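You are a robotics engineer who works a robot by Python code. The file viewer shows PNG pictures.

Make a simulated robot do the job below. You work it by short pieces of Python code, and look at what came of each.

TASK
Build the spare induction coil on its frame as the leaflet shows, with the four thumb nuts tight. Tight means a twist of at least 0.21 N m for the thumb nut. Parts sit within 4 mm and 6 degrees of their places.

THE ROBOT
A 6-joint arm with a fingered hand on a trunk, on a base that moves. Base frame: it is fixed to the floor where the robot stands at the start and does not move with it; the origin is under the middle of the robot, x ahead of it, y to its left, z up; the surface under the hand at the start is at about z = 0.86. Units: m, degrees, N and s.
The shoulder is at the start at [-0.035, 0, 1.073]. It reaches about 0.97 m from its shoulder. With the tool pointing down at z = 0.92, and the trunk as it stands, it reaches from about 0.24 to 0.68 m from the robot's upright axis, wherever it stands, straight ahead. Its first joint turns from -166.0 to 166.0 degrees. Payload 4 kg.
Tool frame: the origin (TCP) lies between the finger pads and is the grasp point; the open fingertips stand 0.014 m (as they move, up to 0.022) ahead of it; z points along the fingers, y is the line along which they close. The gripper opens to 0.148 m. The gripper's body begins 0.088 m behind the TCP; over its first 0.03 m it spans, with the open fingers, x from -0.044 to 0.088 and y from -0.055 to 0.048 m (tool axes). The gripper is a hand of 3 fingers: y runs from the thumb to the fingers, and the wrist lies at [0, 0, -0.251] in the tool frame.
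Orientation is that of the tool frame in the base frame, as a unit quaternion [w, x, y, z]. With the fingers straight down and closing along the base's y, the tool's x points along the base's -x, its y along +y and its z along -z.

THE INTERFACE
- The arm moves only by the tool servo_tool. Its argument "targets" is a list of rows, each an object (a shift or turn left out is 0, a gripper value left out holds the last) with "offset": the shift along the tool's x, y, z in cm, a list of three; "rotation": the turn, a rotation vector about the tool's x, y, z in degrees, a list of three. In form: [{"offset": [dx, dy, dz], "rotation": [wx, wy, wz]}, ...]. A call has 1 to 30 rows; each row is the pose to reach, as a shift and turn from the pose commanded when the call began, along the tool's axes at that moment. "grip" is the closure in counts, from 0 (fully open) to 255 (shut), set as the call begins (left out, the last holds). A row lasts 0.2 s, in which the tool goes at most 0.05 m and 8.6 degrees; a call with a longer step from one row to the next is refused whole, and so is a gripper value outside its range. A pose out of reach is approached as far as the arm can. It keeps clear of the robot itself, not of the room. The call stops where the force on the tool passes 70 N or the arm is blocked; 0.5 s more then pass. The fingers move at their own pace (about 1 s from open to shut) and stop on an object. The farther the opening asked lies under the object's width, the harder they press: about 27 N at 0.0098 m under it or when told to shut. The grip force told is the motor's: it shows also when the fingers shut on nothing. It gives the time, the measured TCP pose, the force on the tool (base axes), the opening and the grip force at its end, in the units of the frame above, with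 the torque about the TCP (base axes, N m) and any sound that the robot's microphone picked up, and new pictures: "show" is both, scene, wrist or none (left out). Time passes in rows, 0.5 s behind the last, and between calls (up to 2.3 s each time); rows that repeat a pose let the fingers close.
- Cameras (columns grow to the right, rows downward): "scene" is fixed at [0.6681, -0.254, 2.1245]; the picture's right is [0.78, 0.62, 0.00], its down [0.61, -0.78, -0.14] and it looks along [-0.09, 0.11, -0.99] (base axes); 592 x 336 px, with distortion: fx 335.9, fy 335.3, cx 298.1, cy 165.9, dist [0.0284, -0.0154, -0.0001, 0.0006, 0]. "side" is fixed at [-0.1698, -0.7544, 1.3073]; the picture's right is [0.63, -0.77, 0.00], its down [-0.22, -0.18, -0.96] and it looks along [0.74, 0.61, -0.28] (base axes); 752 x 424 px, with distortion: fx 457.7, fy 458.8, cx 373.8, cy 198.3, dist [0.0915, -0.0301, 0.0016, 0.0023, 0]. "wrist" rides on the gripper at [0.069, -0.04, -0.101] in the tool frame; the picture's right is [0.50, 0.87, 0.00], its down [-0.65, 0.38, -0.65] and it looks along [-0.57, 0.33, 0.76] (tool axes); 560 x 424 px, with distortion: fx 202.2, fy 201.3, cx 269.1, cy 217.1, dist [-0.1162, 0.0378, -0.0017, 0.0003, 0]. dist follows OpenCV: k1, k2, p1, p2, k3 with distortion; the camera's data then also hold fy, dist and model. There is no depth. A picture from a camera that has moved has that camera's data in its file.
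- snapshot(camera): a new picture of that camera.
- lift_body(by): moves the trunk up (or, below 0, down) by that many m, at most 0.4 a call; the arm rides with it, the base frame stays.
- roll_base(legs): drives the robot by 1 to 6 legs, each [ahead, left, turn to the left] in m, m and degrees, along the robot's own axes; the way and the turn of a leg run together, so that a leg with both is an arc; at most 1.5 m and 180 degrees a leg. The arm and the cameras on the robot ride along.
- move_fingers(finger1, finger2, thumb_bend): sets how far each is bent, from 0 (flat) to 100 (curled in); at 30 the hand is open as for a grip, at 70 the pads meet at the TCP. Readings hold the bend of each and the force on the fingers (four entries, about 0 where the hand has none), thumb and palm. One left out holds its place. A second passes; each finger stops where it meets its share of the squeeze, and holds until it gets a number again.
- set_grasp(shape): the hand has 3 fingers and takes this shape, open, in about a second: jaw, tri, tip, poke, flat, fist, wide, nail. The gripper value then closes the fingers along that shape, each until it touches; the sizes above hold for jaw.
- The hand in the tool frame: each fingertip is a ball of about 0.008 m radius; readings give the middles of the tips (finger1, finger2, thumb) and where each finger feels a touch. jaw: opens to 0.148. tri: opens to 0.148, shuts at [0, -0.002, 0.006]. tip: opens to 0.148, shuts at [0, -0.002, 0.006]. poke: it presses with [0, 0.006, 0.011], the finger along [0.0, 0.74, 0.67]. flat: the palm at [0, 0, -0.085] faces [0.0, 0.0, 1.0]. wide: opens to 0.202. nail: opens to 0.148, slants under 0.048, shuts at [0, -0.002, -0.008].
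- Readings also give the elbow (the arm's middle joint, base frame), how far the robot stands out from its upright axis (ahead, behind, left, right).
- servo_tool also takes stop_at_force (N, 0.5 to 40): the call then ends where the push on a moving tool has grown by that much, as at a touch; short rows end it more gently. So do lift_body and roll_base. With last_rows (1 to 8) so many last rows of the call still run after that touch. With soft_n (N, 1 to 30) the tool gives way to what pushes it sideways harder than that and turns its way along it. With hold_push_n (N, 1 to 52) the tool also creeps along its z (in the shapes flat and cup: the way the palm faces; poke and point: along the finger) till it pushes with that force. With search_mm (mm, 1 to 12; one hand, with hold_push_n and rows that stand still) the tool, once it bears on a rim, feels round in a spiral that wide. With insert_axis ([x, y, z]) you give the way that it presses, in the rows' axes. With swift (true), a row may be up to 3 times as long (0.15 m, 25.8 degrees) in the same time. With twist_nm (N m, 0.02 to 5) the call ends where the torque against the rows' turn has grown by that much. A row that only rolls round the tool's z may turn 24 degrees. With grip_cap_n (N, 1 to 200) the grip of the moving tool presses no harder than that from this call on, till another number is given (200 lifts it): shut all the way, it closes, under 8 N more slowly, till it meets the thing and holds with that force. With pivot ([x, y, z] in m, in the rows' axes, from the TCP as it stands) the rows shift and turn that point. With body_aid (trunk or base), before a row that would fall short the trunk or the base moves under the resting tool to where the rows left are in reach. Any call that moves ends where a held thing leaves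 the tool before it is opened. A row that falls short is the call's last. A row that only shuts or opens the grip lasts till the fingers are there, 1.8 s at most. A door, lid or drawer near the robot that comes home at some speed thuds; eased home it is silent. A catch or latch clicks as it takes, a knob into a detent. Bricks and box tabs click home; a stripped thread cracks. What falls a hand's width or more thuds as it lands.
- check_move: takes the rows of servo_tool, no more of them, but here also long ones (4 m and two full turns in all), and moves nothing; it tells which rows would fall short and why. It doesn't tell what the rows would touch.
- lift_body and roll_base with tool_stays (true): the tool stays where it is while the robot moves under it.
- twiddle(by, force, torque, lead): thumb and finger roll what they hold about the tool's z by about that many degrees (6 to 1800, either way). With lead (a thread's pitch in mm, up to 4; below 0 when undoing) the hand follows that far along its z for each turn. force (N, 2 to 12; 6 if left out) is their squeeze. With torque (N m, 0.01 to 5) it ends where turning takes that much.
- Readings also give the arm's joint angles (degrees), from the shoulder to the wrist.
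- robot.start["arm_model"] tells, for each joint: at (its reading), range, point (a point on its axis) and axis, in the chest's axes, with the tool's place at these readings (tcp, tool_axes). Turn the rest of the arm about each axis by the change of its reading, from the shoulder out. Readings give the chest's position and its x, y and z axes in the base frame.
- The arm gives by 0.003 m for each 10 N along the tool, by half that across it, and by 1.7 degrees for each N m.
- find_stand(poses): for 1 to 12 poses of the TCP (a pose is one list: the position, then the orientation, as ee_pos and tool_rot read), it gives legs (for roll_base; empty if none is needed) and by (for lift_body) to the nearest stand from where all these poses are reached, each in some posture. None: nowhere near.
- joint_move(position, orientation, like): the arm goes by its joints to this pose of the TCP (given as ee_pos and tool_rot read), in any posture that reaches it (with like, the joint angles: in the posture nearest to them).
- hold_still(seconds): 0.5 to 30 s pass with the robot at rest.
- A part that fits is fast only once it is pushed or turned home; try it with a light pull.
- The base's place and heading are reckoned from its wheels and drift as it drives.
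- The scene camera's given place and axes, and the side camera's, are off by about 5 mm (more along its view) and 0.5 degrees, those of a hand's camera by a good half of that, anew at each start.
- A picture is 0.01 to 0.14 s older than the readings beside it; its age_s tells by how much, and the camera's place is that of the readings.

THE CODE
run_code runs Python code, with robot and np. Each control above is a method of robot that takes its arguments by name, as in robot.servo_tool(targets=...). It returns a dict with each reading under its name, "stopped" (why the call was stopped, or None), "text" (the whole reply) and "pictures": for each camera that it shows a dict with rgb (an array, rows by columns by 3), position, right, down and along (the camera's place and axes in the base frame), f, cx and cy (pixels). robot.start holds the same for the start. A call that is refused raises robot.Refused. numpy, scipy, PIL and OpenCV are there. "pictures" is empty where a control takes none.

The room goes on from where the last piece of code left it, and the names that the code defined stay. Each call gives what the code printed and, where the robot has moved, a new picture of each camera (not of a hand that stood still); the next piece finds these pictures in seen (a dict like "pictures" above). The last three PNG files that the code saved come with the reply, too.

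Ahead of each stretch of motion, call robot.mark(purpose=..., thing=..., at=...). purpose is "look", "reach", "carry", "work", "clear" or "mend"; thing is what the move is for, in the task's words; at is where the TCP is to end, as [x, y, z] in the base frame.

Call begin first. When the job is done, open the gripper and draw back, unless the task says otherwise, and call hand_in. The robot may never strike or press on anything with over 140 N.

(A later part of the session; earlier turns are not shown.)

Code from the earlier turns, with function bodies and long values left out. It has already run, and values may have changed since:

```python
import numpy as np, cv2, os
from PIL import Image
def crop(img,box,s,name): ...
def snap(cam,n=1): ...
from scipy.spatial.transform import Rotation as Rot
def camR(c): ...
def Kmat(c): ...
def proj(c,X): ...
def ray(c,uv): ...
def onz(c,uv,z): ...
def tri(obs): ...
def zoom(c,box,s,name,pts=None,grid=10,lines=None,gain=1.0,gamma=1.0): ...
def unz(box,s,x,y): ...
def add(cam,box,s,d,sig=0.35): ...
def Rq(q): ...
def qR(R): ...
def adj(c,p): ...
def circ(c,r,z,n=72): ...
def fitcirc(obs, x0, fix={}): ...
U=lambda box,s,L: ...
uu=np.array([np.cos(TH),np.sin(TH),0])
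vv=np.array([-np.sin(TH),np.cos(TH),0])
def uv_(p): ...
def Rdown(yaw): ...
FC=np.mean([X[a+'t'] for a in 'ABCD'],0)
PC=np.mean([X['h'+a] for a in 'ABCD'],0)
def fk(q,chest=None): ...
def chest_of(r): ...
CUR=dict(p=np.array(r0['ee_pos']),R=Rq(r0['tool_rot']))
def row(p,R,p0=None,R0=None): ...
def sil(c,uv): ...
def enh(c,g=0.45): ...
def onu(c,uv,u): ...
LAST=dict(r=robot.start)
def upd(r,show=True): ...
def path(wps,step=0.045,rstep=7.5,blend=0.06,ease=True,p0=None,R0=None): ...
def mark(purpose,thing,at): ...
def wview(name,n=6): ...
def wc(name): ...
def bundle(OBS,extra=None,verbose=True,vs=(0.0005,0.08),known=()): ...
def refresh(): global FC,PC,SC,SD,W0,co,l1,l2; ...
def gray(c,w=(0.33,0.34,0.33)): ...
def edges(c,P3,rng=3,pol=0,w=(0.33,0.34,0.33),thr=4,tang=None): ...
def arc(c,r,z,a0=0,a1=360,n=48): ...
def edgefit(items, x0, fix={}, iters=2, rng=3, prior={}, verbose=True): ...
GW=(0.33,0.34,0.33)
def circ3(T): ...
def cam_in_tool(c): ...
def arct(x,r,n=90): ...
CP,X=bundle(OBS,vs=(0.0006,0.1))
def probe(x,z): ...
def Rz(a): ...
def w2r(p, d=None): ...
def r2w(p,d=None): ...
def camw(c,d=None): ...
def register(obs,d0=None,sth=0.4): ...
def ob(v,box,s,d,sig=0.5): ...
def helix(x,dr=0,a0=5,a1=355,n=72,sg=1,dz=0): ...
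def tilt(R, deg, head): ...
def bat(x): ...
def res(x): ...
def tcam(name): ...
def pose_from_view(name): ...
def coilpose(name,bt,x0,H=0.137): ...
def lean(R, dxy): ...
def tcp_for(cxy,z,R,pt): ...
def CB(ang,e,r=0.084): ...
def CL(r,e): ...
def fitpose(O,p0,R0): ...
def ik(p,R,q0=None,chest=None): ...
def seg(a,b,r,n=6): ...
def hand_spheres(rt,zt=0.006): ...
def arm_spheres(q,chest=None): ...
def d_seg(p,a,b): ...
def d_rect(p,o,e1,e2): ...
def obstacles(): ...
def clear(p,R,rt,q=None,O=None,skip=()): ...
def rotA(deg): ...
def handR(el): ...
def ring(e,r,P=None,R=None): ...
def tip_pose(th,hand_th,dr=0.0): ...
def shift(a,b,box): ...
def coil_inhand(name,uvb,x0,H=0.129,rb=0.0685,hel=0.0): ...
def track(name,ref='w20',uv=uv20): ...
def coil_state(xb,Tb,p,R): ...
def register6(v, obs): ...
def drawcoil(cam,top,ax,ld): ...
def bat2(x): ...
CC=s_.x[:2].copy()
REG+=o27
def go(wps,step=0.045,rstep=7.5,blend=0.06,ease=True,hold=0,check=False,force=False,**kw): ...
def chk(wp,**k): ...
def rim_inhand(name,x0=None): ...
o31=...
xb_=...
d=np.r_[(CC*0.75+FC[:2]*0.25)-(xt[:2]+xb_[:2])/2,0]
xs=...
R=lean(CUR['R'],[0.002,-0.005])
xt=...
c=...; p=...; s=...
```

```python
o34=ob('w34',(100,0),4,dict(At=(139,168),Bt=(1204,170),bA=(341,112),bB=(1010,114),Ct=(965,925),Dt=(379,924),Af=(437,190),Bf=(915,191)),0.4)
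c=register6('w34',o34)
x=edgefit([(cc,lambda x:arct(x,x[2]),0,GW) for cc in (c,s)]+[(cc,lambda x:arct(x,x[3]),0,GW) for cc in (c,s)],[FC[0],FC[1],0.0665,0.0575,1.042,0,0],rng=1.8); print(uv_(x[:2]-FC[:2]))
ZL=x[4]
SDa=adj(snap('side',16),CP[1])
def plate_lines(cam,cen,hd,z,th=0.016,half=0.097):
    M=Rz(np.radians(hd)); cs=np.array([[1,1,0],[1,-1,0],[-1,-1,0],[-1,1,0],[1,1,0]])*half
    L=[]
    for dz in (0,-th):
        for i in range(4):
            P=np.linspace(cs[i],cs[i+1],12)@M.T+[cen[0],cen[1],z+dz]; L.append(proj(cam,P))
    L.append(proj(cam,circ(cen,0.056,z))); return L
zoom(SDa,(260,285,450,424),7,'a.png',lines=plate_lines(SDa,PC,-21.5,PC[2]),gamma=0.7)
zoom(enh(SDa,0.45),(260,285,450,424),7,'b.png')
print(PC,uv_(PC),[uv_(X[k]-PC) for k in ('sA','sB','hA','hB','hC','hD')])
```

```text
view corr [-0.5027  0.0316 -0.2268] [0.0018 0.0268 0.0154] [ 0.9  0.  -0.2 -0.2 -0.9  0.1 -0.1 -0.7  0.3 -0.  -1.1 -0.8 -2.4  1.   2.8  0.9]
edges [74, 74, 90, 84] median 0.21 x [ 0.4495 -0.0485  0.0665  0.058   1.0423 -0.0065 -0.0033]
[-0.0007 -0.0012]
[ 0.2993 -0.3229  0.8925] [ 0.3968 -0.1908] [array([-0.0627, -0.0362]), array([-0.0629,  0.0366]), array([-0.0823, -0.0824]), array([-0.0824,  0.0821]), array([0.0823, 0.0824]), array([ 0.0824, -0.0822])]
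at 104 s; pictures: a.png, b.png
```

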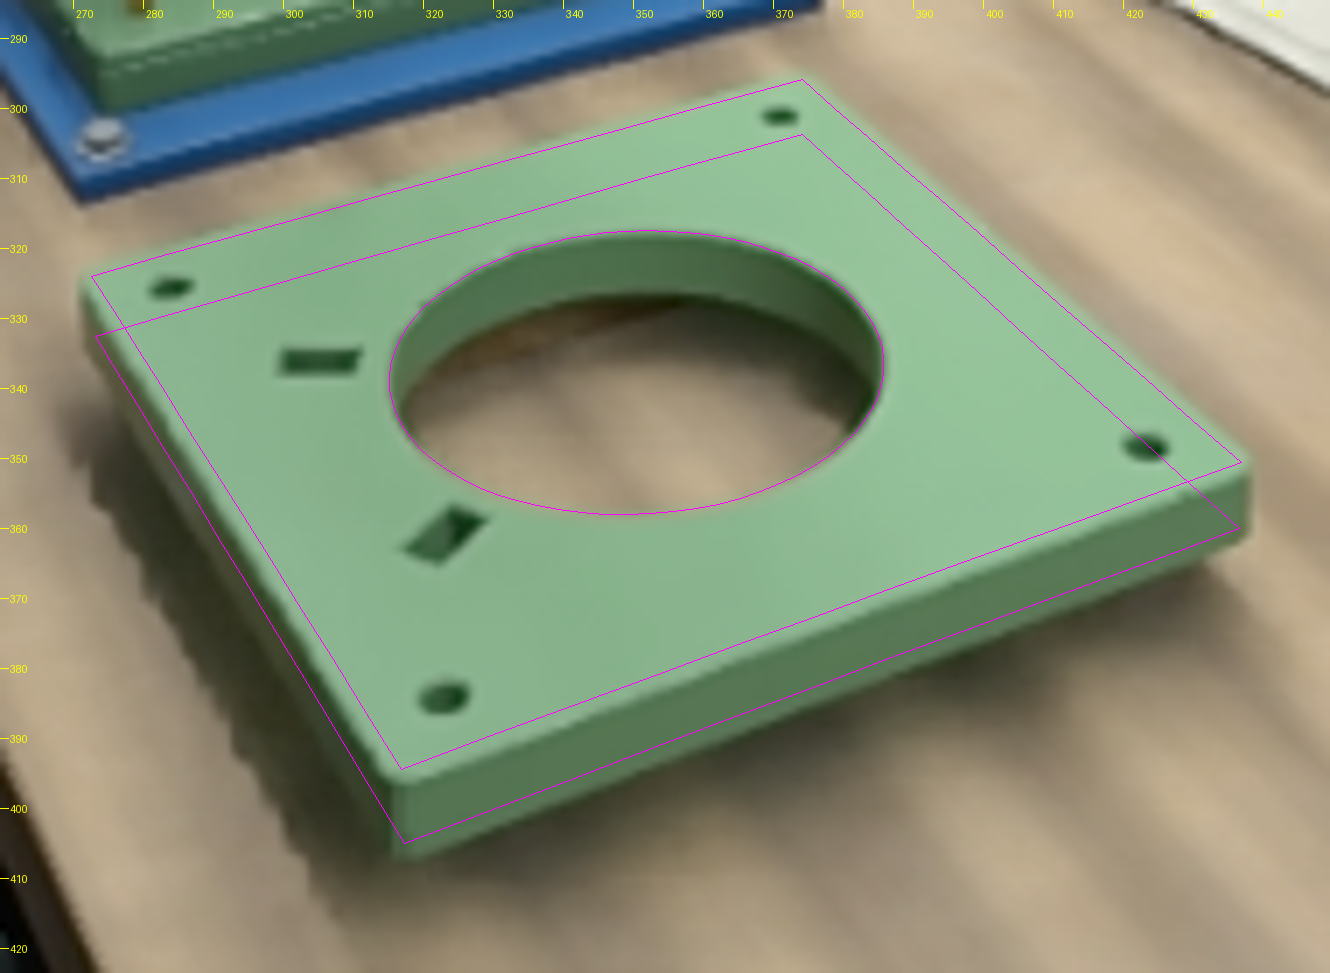

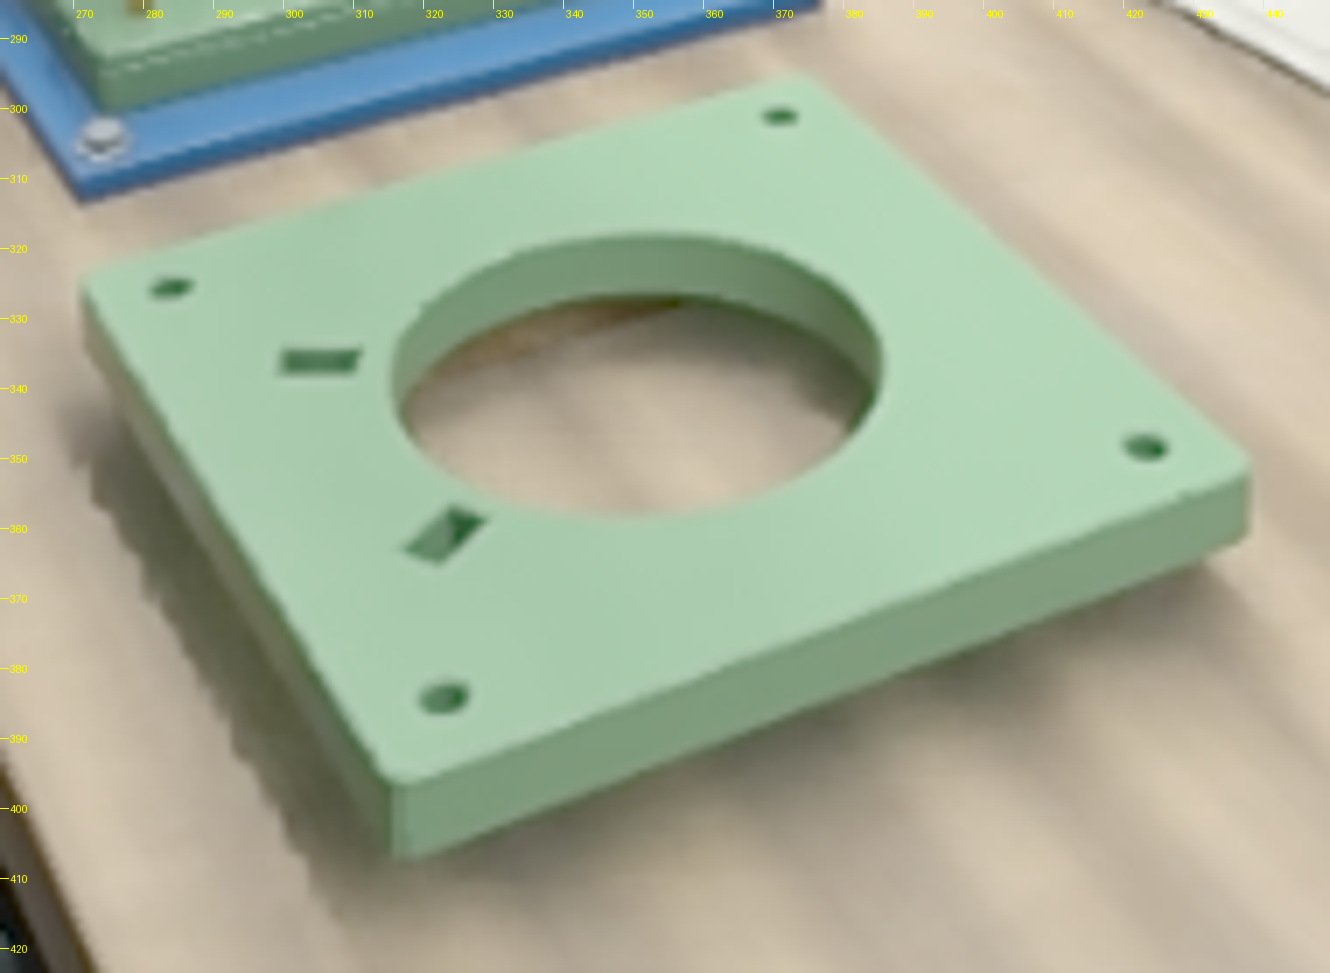

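```python
REG+=o31+o34; DR=register(REG)
LT=x[:2].copy()
t=w2r([PC[0],PC[1],0.8835]); R=Rdown(38.5)
mark('reach','top plate',t)
wp=[([0.36,-0.22,1.12],R),([t[0],t[1],1.02],R),([t[0],t[1],0.95],R)]
ps=chk(wp); q=None
for p,R_ in ps[::2]:
    q,e=ik(p,R_,q); print(np.round(q),clear(p,R_,0.06,q))
r=go(wp,grip=168,hold=1); print(r['fingertips'])
wview('w35'); c=camw(wc('w35'))
zoom(c,(0,0,560,424),2.6,'a.png',grid=20,lines=plate_lines(c,PC,-21.5,PC[2],half=0.0995)[:4]+[proj(c,circ(PC,0.056,PC[2]))],pts=proj(c,[X[k] for k in ('hA','hB','hC','hD','sA','sB')]))
```

```text
drift mm [2.8805 4.5232] deg -0.06708575877456767 sd [0.2279 0.1435] 0.03821124352300526 res [ 0.8 -0.7  2.1  0.   1.5  0.6  1.8  0.2  1.9  0.1  0.8  0.6  5.4  3.1 -8.4  3.2  0.3  0.5 -0.8  0.9  0.9 -2.   0.4  0.5  5.3 -1.   0.5  0.4  0.6 -1.5  0.5
 -0.8  0.  -2.1  0.3 -2.3 -0.1 -0.1  1.6 -0.1  0.6 -0.7 -1.3 -2.7 -1.8 -4.5 -1.1 -0.7 -0.6 -1.4 -0.3 -1.1  0.6 -0.8 -0.  -1.2 -1.6 -1.6 -0.1  0.3 -0.6  0.4
 -1.4  0.2 -0.5 -0.5 -0.   0.4 -1.6 -0.3 -2.9  1.1  2.4  1.2 -0. ]
11 every row is in reach
[  73.   -2.    0.  100.   10.   79. -113.] {}
[  81.    7.    0.   91.   11.   80. -121.] {}
[  86.   19.    0.   80.   11.   81. -126.] {}
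[  89.   29.    0.   72.   11.   79. -130.] {}
[  90.   39.    0.   68.   11.   74. -132.] {}
[  90.   41.    0.   72.   11.   68. -132.] {}
t 106.8 p [0.3002, -0.3189, 0.9486] yaw 38.31 z-axis [-0.0071 -0.001  -1.    ] F [0.1, 0.5, 0.5] T [-0.05, 0.03, 0.01] w 0.0512 gf 0.1 stop None
   q [89.6, 41.1, 0.0, 71.5, 10.9, 67.7, -132.0] bend [57.0, 57.0, 56.0] ff [0.0, 0.1, 0.0, 0.0, 0.0, 0.0]
   >> joints allow a turn about the tool's z of: [300.0, -40.0]
[[0.0285, 0.0165, 0.0066], [-0.0278, 0.0166, 0.0059], [-0.0006, -0.0333, 0.0054]]
at 107 s; pictures: scene, wrist, side, a.png
```

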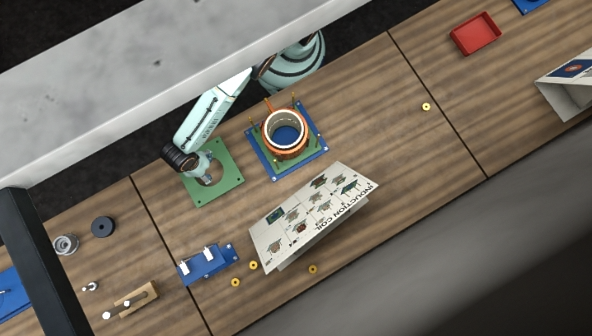

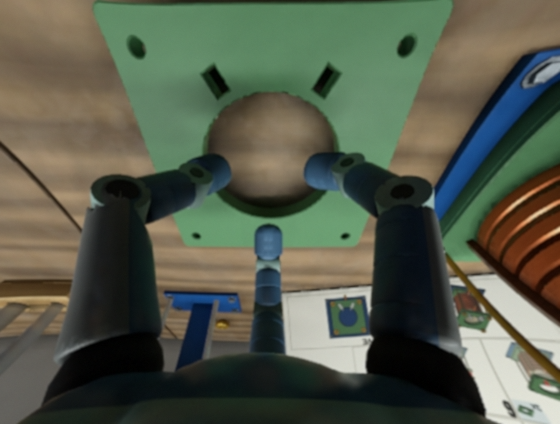

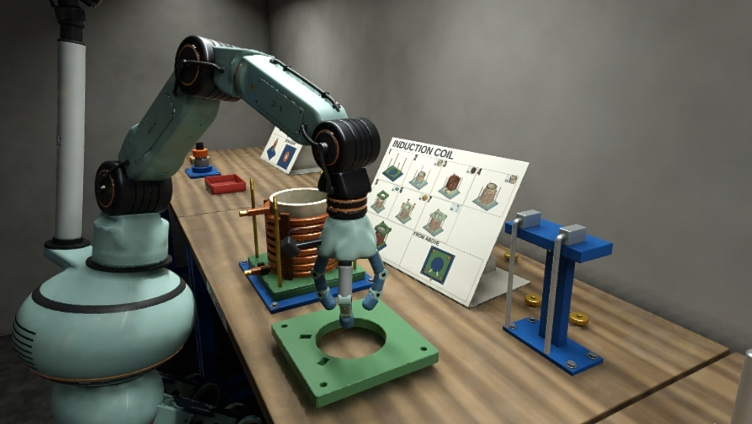

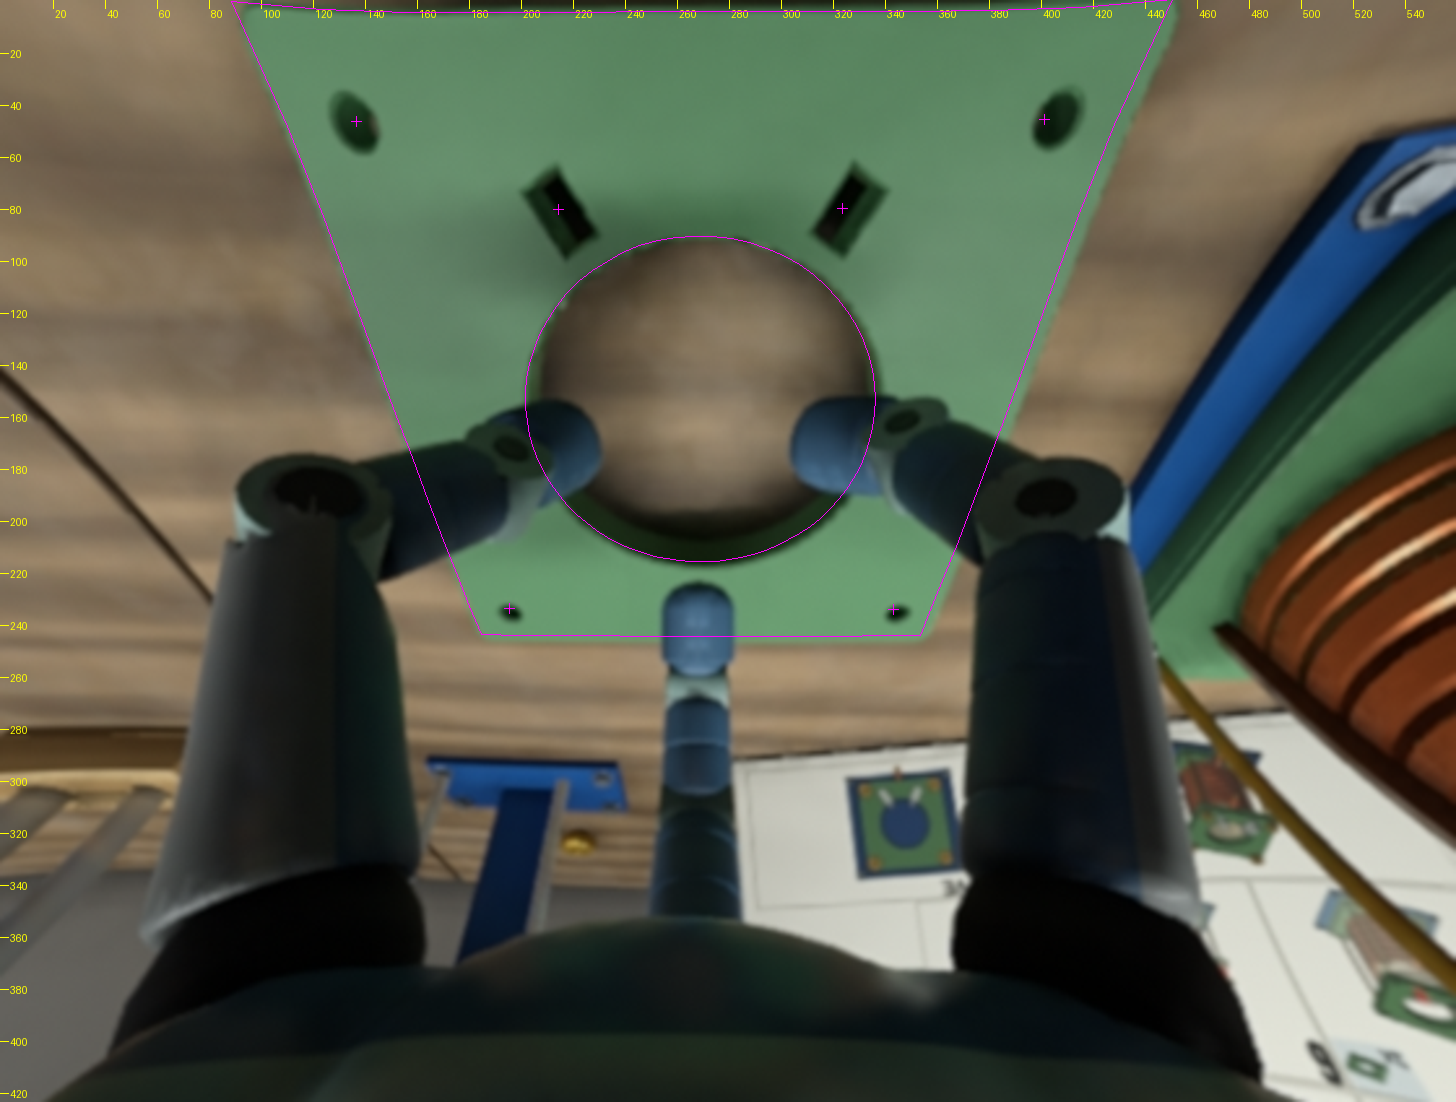

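```python
s=adj(snap('side',8),CP[1])
tips=[r2w(CUR['p']+CUR['R']@np.array(t_)) for t_ in LAST['r']['fingertips']]
zoom(s,(280,215,410,365),8,'b.png',pts=proj(s,tips))
PM={k:Rz(np.radians(21.5))@(X[k]-PC) for k in ('hA','hB','hC','hD','sA','sB')}
h=0.08235
PM=dict(hA=np.array([-h,-h,0]),hB=np.array([-h,h,0]),hC=np.array([h,h,0]),hD=np.array([h,-h,0]),sA=np.array([-0.0628,-0.0364,0]),sB=np.array([-0.0628,0.0364,0]))
O=[(c,PM[k],unz((0,0),2.6,*v)) for k,v in dict(hA=(354,122),hB=(1058,118),hC=(898,613),hD=(511,612),sA=(560,212),sB=(849,210)).items()]
pp,pR=fitpose(O,PC,Rz(np.radians(-21.5))); print(pp,pp-PC,Rot.from_matrix(pR).as_euler('zyx',degrees=True))
```

```text
[ 0.   0.1  0.   0.  -0.1 -0.   0.1  0.1 -0.1 -0.3 -0.   0.1]
[ 0.2999 -0.3218  0.8953] [0.0006 0.0011 0.0028] [-21.3262   0.3245   0.2899]
at 107 s; pictures: b.png
```

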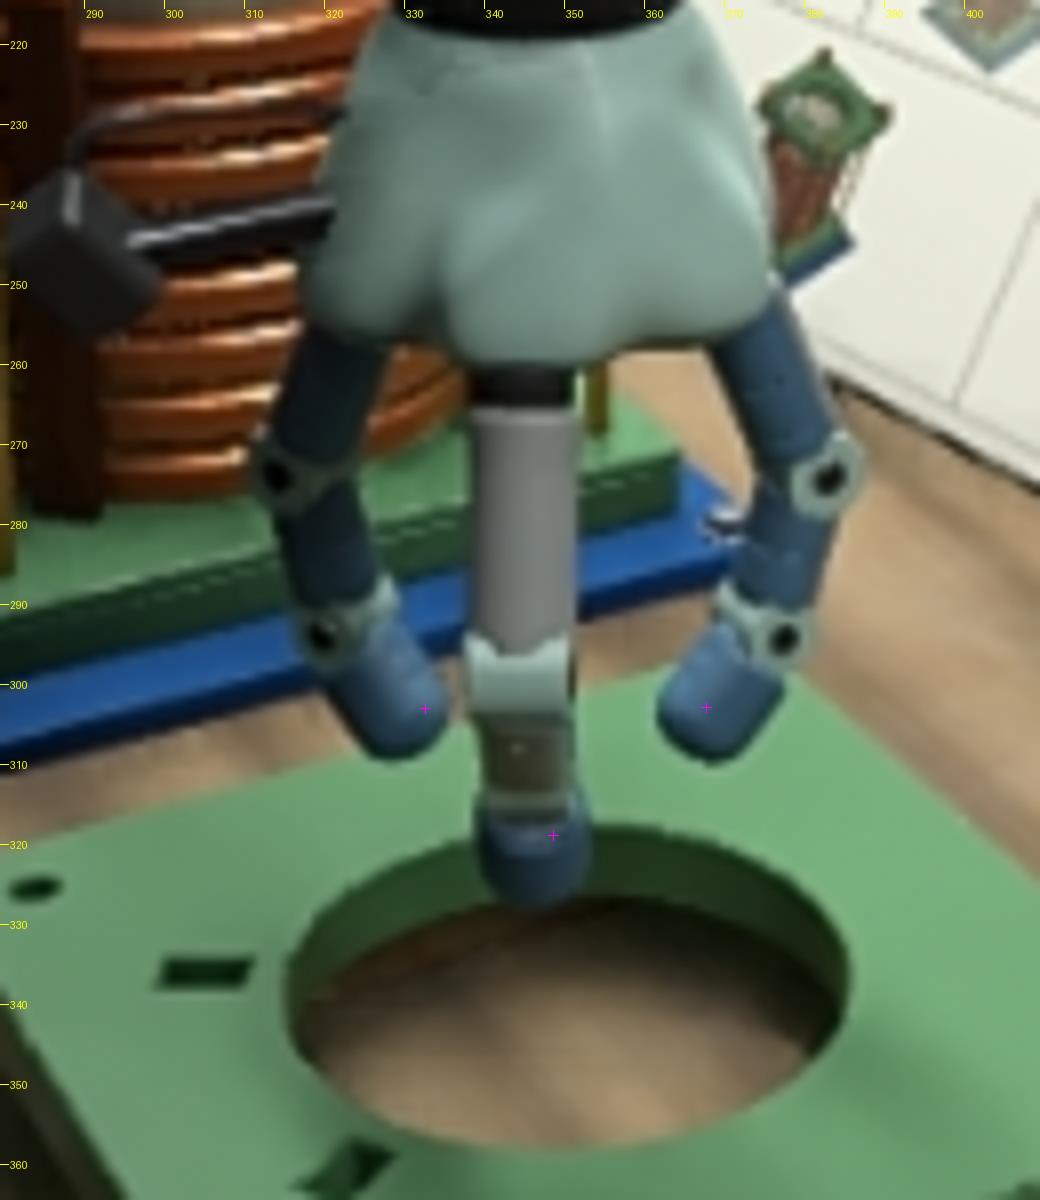

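```python
import inspect
print(LAST['text'] if isinstance(LAST,dict) else LAST)
from PIL import Image
for c in ['scene','side','wrist']:
    p=robot.snapshot(camera=c)['pictures'][c]
    im=Image.fromarray(p['rgb']); im=im.resize((im.width*2,im.height*2),Image.LANCZOS); im.save(f'now_{c}.png')
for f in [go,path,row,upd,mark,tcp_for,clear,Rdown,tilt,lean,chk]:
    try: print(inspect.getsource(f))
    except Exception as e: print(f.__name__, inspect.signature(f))
```

```text
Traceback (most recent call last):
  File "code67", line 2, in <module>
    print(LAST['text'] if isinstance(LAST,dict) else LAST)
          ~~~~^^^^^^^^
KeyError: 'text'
at 107 s; pictures: none, as the robot has not moved
```

```python
import inspect
print(LAST)
from PIL import Image
for c in ['scene','side','wrist']:
    p=robot.snapshot(camera=c)['pictures'][c]
    im=Image.fromarray(p['rgb']); im=im.resize((im.width*2,im.height*2),Image.LANCZOS); im.save(f'now_{c}.png')
print(CUR)
```

```text
{'r': {'stopped': None, 'text': "time: 106.8\nee_pos: [0.3002, -0.3189, 0.9486]\ntool_rot: [-0.003, 0.436, 0.9, -0.002]\nft_force: [0.1, 0.5, 0.5]\ntorque: [-0.05, 0.03, 0.01]\nwidth: 0.0512\nfinger_force: 0.1\nshape: jaw\nbend: [57.0, 57.0, 56.0]\nfinger forces: [0.0, 0.1, 0.0, 0.0, 0.0, 0.0]\nfingertips: [[0.0285, 0.0165, 0.0066], [-0.0278, 0.0166, 0.0059], [-0.0006, -0.0333, 0.0054]]\njoint angles: [89.6, 41.1, 0.0, 71.5, 10.9, 67.7, -132.0]\nelbow: [0.3172, 0.0172, 1.2933]\njoints allow a turn about the tool's z of: [300.0, -40.0]\ntrunk travel left (down, up): [-0.195, 0.122]\nrobot x, y, heading: [0.3044, 0.286, 0.2]\nstands out: [0.26, 0.31, 0.357, 0.661]\nchest position: [0.2382, 0.2887, 1.0497]\nchest axes: [[0.9835, 0.0017, -0.1807], [-0.0017, 1.0, 0.0], [0.1807, 0.0004, 0.9835]]", 'time': 106.8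, 'ee_pos': [0.3002, -0.3189, 0.9486], 'tool_rot': [-0.003, 0.436, 0.9, -0.002], 'ft_force': [0.1, 0.5, 0.5], 'torque': [-0.05, 0.03, 0.01], 'width': 0.0512, 'finger_force': 0.1, 'shape': 'jaw', 'bend': [57.0, 57.0, 56.0], 'finger forces': [0.0, 0.1, 0.0, 0.0, 0.0, 0.0], 'fingertips': [[0.0285, 0.0165, 0.0066], [-0.0278, 0.0166, 0.0059], [-0.0006, -0.0333, 0.0054]], 'joint angles': [89.6, 41.1, 0.0, 71.5, 10.9, 67.7, -132.0], 'elbow': [0.3172, 0.0172, 1.2933], "joints allow a turn about the tool's z of": [300.0, -40.0], 'trunk travel left (down, up)': [-0.195, 0.122], 'robot x, y, heading': [0.3044, 0.286, 0.2], 'stands out': [0.26, 0.31, 0.357, 0.661], 'chest position': [0.2382, 0.2887, 1.0497], 'chest axes': [[0.9835, 0.0017, -0.1807], [-0.0017, 1.0, 0.0], [0.1807, 0.0004, 0.9835]], 'pictures': {}}}
{'p': array([ 0.3002, -0.3189,  0.9486]), 'R': array([[-0.6198,  0.7847, -0.0071],
       [ 0.7847,  0.6198, -0.001 ],
       [ 0.0037, -0.0062, -1.    ]])}
at 107 s; pictures: now_scene.png, now_side.png, now_wrist.png
```

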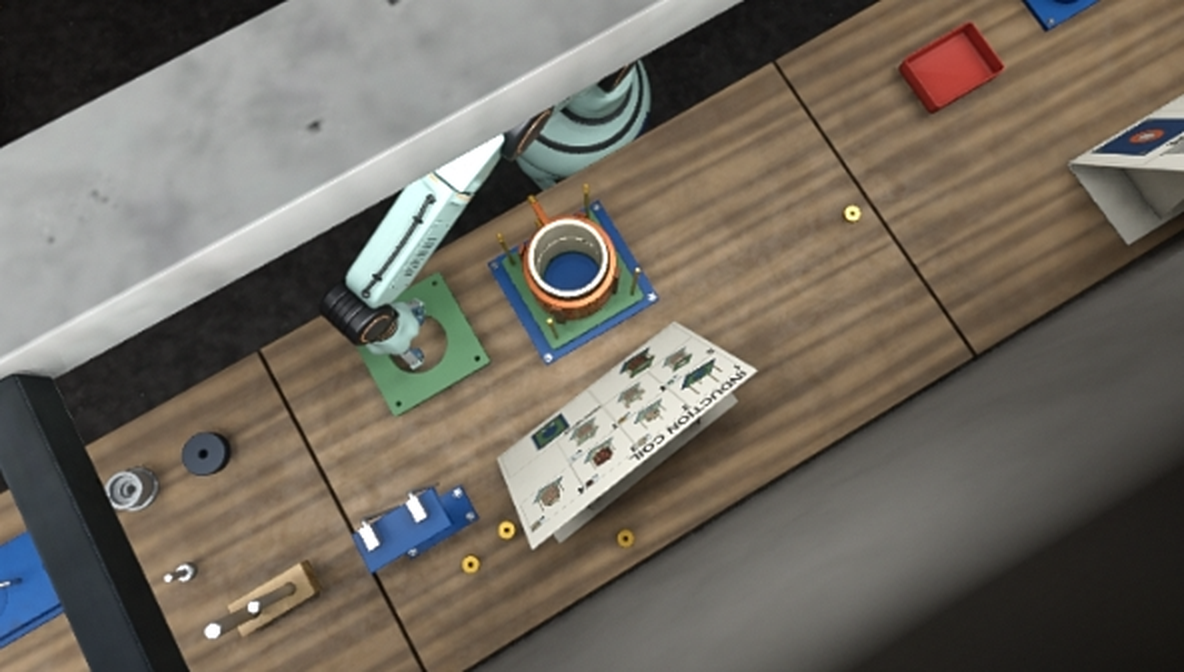

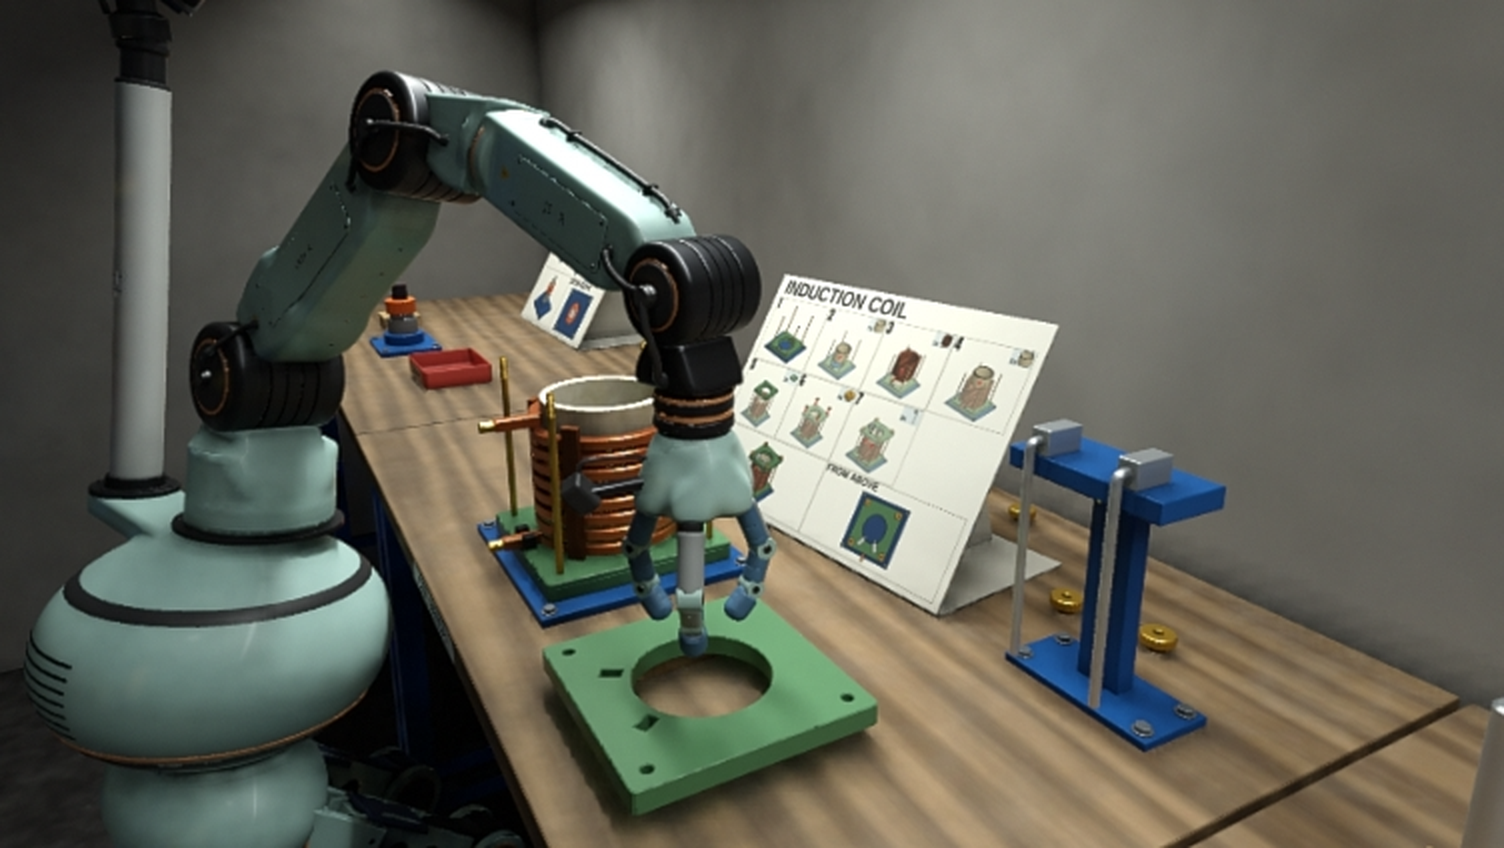

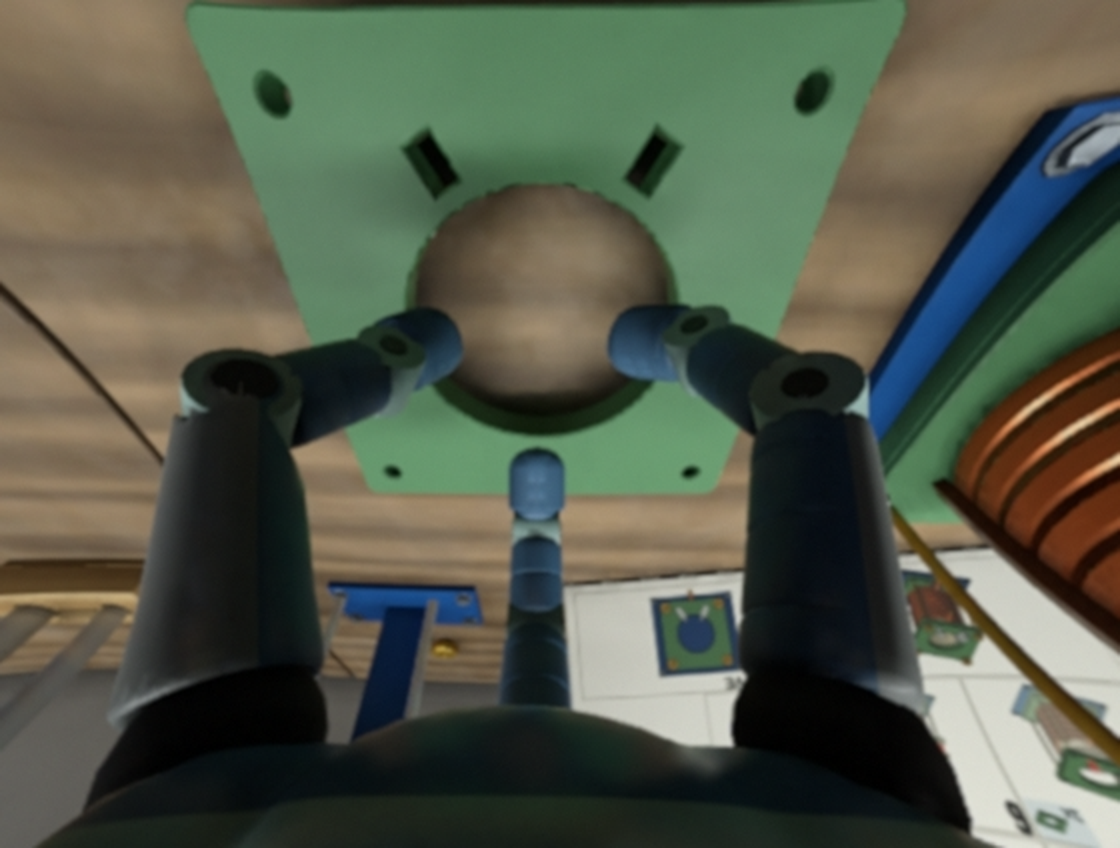

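```python
mark('reach','top plate',[0.300,-0.319,0.891])
r=robot.set_grasp(shape='flat'); upd(r)
print(r['text'])
```

```text
t 107.7 p [0.3002, -0.3189, 0.949] yaw 38.41 z-axis [-0.0062 -0.0037 -1.    ] F [0.3, 0.7, 0.7] T [-0.02, 0.03, 0.01] w 0.0001 gf 0.0 stop None
   q [89.6, 41.0, 0.0, 71.5, 10.9, 67.6, -132.0] bend [60.0, 60.0, 82.0] ff [0.1, 0.0, 0.0, 0.0, 0.0, 0.0]
time: 107.7
ee_pos: [0.3002, -0.3189, 0.949]
tool_rot: [-0.002, 0.435, 0.9, -0.003]
ft_force: [0.3, 0.7, 0.7]
torque: [-0.02, 0.03, 0.01]
width: 0.0001
finger_force: 0.0
shape: flat
bend: [60.0, 60.0, 82.0]
finger forces: [0.1, 0.0, 0.0, 0.0, 0.0, 0.0]
fingertips: [[0.0135, 0.0129, 0.0149], [-0.0179, 0.0106, 0.014], [-0.0004, 0.0301, -0.0071]]
joint angles: [89.6, 41.0, 0.0, 71.5, 10.9, 67.6, -132.0]
elbow: [0.3172, 0.0172, 1.2933]
trunk travel left (down, up): [-0.195, 0.122]
robot x, y, heading: [0.3044, 0.286, 0.2]
stands out: [0.26, 0.31, 0.357, 0.659]
chest position: [0.2382, 0.2886, 1.0496]
chest axes: [[0.9835, 0.0017, -0.1807], [-0.0017, 1.0, 0.0], [0.1807, 0.0003, 0.9835]]
at 108 s; pictures: scene, wrist, side
```

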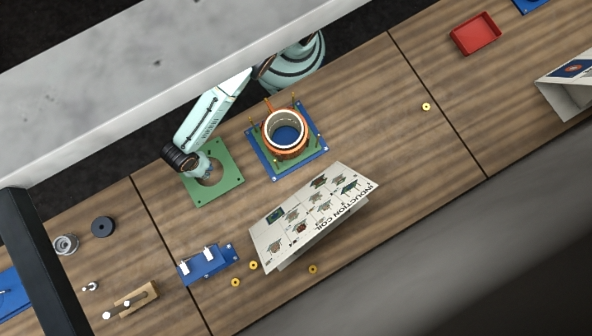

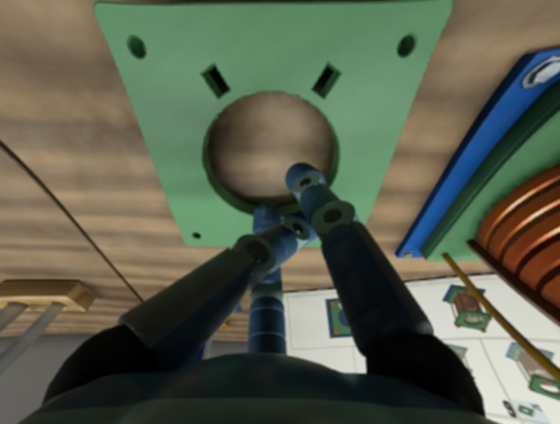

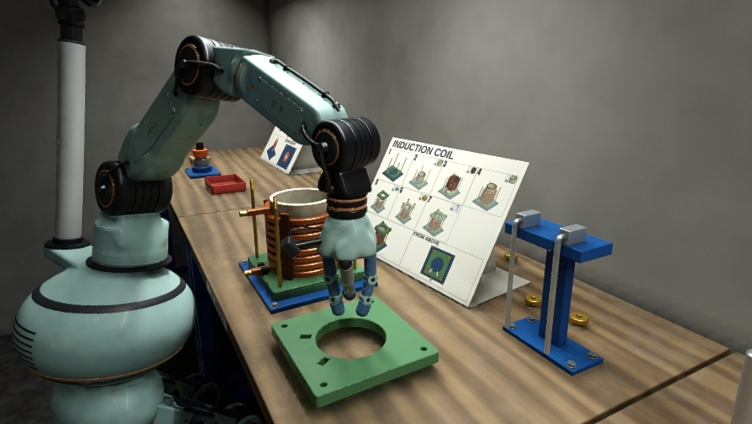

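```python
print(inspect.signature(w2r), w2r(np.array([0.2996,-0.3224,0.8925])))
PCw=np.array([0.2996,-0.3224,0.8925])
PCr=w2r(PCw)
hd=23.6
dh=np.array([np.cos(np.radians(hd)),np.sin(np.radians(hd)),0])
from scipy.spatial.transform import Rotation as Rot
def Rpinch(hd,a):
    R=Rdown(hd)
    # rotate about tool x so that tool y points upward by a
    for s in (1,-1):
        R2=R@Rot.from_euler('x',s*a,degrees=True).as_matrix()
        if R2[2,1]>0: return R2
Rg=Rpinch(hd,12)
print(Rg)
toff=np.array([-0.0017,0.0009,0])
Pg=PCr+0.0914*dh-Rg@toff; Pg[2]=0.8866
print(Pg)
Ph=Pg+np.array([0,0,0.036])
print(chk([(Ph,Rg),(Pg,Rg)]))
FCr=w2r(np.array([0.4505,-0.0476,1.058]))
Pp=FCr+0.0914*dh-Rg@toff; Pp[2]=0.8866+(1.0423-0.8765)
print(Pp)
print(chk([(Ph,Rg),(Pg,Rg),(Pg+[0,0,0.22],Rg),(Pp+[0,0,0.06],Rg),(Pp,Rg)]))
for p in [Pg,Pg+[0,0,0.22],Pp+[0,0,0.06],Pp]:
    print(ik(p,Rg))
```

```text
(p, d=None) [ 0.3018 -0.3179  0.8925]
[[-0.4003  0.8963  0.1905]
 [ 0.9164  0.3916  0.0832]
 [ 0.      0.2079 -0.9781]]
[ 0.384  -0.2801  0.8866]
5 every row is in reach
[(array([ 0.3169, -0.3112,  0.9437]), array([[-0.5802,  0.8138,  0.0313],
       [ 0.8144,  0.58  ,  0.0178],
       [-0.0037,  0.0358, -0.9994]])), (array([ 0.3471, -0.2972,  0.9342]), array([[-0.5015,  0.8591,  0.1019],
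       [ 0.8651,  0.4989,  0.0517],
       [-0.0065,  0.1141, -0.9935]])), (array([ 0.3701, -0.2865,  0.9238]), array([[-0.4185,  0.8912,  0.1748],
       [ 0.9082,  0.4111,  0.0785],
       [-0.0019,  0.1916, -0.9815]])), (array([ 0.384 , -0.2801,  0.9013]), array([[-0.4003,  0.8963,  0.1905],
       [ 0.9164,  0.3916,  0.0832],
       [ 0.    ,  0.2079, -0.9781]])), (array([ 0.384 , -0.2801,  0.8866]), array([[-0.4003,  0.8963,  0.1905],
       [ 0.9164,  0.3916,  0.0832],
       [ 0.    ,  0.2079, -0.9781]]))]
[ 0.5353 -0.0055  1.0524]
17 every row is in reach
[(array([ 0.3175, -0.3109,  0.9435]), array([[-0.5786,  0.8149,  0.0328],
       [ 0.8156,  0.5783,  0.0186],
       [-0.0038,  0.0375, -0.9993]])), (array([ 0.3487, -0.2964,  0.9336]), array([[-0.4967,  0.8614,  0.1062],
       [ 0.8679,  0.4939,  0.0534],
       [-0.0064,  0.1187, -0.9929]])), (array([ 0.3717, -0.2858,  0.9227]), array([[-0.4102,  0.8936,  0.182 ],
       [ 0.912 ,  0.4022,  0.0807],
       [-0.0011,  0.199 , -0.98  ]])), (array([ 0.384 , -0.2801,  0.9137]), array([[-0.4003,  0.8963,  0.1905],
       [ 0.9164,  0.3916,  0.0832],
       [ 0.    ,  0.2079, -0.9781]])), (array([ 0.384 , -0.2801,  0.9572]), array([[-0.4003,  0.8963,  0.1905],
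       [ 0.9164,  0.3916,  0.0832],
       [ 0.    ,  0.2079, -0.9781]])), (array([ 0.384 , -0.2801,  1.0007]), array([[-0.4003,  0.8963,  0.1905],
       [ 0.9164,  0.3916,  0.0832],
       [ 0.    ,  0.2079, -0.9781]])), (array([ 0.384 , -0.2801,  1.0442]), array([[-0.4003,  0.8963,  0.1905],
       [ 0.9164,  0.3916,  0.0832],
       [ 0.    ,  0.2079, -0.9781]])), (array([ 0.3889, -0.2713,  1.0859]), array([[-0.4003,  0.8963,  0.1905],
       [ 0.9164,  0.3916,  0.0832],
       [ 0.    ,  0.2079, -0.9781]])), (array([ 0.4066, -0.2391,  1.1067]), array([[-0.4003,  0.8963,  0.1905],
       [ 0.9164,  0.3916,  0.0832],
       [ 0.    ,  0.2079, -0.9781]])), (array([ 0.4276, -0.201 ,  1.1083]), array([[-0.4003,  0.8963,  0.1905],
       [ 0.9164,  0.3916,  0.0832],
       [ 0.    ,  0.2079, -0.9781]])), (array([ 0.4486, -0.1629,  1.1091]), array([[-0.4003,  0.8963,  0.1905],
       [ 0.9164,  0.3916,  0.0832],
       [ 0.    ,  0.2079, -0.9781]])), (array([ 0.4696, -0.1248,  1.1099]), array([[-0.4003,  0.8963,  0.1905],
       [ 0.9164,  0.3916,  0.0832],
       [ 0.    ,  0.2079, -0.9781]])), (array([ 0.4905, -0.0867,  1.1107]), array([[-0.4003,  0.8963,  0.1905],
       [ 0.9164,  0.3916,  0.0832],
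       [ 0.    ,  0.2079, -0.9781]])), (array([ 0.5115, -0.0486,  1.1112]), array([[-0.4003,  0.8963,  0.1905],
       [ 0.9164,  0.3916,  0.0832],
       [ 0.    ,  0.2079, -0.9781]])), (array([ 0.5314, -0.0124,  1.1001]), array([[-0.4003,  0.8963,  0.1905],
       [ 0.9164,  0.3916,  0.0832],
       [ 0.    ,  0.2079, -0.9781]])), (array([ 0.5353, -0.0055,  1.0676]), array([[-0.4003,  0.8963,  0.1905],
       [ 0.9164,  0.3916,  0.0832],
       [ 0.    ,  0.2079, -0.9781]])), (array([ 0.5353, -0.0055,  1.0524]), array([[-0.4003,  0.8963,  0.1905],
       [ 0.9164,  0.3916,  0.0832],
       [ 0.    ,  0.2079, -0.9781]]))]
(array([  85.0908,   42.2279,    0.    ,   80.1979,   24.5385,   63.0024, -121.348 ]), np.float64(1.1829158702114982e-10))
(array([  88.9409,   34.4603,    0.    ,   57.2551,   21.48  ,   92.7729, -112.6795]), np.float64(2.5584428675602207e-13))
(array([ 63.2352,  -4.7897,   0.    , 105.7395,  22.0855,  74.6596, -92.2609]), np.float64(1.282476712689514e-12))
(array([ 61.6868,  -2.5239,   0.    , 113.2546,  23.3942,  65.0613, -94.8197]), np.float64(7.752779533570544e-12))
at 108 s; pictures: scene, wrist, side
```

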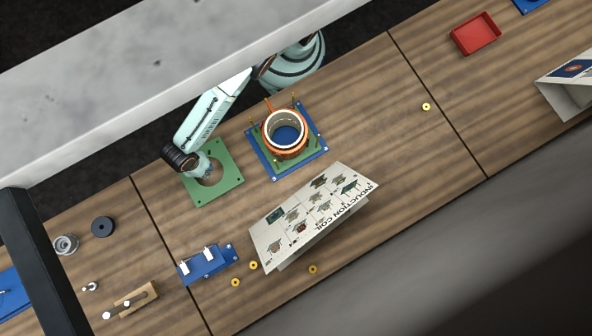

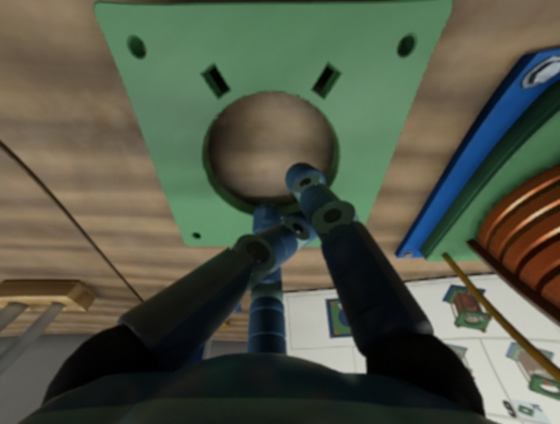

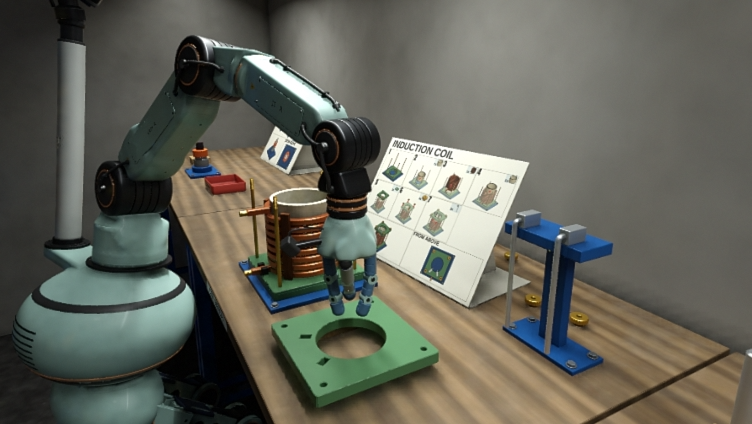

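```python
mark('reach','top plate',Pg.tolist())
r=robot.set_grasp(shape='jaw'); upd(r)
r=go([(Pg+[0,0,0.045]-0.02*dh,Rg),(Pg+[0,0,0.030],Rg)],blend=0.02,grip=96)
print(LAST['r']['fingertips'])
wview('pl_hover',4)
c=wc('pl_hover')
zoom(c,(0,0,560,424),2,'a.png',grid=40)
```

```text
t 108.6 p [0.3002, -0.3189, 0.949] yaw 38.41 z-axis [-0.0062 -0.0037 -1.    ] F [-0.2, 0.0, -0.6] T [0.0, -0.01, 0.04] w 0.1461 gf 0.1 stop None
   q [89.6, 41.1, 0.0, 71.5, 10.9, 67.6, -132.0] bend [32.0, 31.0, 31.0] ff [0.0, 0.0, 0.0, 0.0, 0.0, 0.1]
t 110.1 p [0.3841, -0.2781, 0.9172] yaw 23.51 z-axis [ 0.1895  0.0898 -0.9778] F [0.8, 0.8, -0.7] T [0.0, -0.02, 0.02] w 0.0922 gf 0.0 stop None
   q [85.6, 40.1, 0.0, 78.4, 23.6, 67.1, -119.8] bend [46.0, 46.0, 44.0] ff [0.1, 0.0, 0.1, 0.0, 0.0, 0.0]
   >> joints allow a turn about the tool's z of: [290.0, -50.0]
[[0.0451, 0.0256, 0.006], [-0.045, 0.0265, 0.0058], [-0.0005, -0.0553, 0.0063]]
at 110 s; pictures: scene, wrist, side, a.png
```

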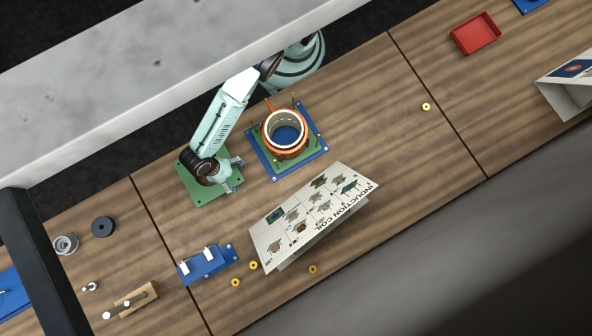

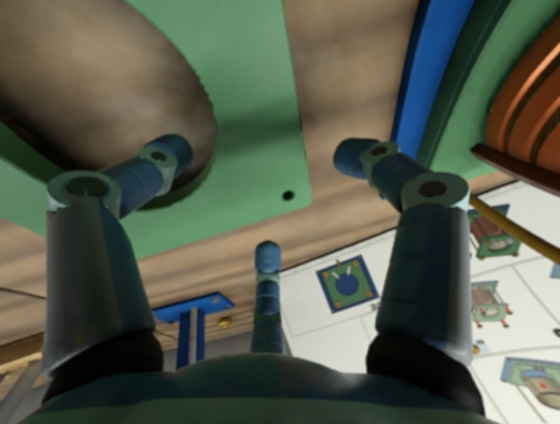

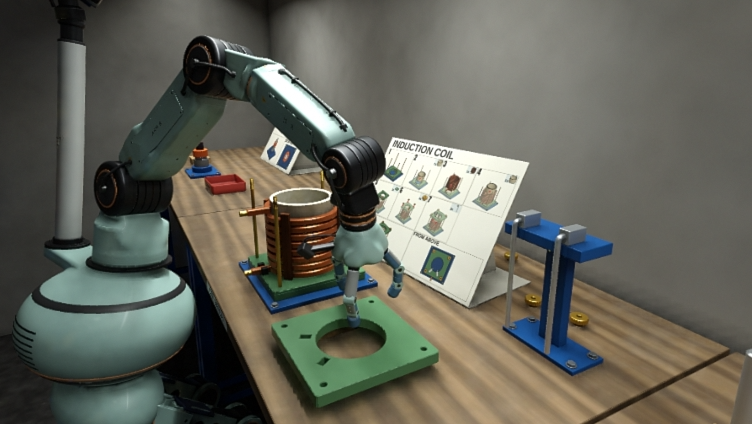

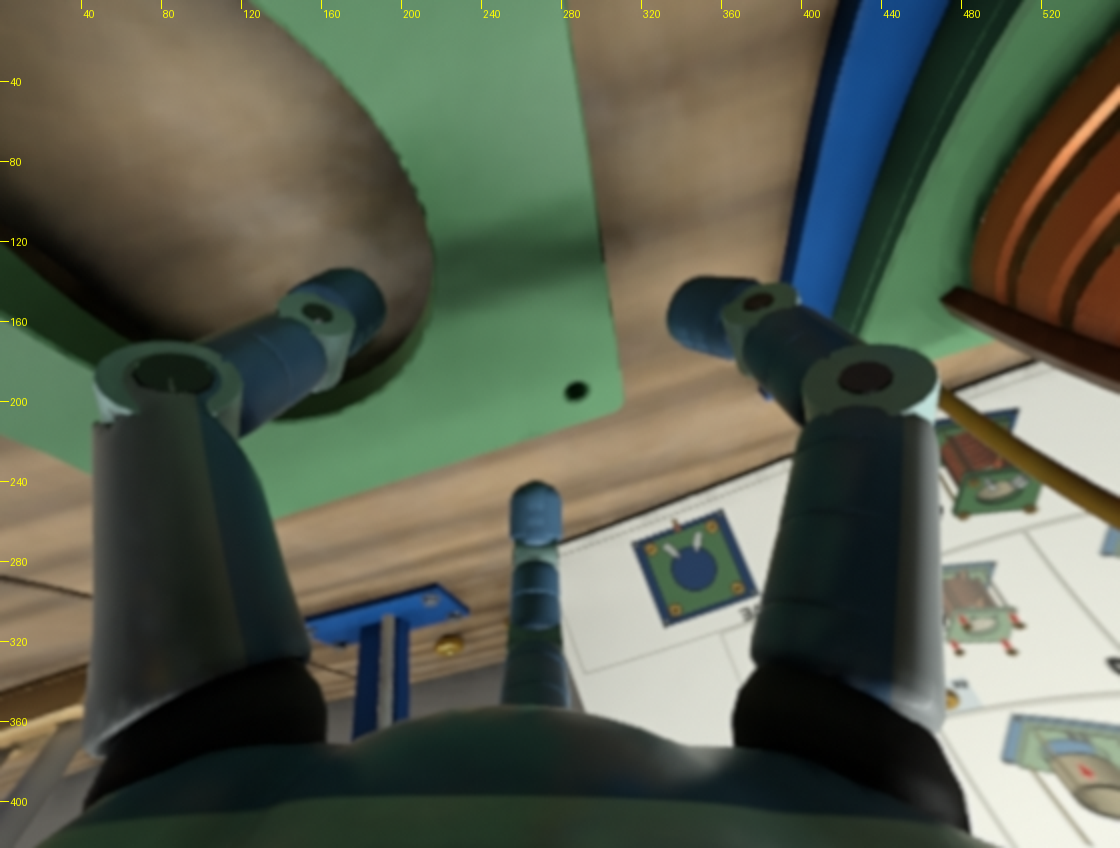

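```python
c=camw(wc('pl_hover'))
L=plate_lines(c,PCw[:2],-21.4,0.8925,half=0.0995)
zoom(c,(0,0,400,300),3,'a.png',lines=L,grid=40)
print(PM)
tips=np.array(LAST['r']['fingertips'])
for t in tips:
    p=r2w(Pg+Rg@t)-PCw
    print(np.round([p[:2]@uu[:2],p[:2]@vv[:2],p[2]],4), np.linalg.norm(p[:2]))
```

```text
{'hA': array([-0.0824, -0.0824,  0.    ]), 'hB': array([-0.0824,  0.0824,  0.    ]), 'hC': array([0.0824, 0.0824, 0.    ]), 'hD': array([ 0.0824, -0.0824,  0.    ]), 'sA': array([-0.0628, -0.0364,  0.    ]), 'sB': array([-0.0628,  0.0364,  0.    ])}
[ 0.0492  0.1158 -0.0064] 0.12583434543005748
[ 0.1137  0.0529 -0.0061] 0.12536180061327004
[ 0.0258  0.0276 -0.0236] 0.03775702260908201
at 110 s; pictures: a.png
```

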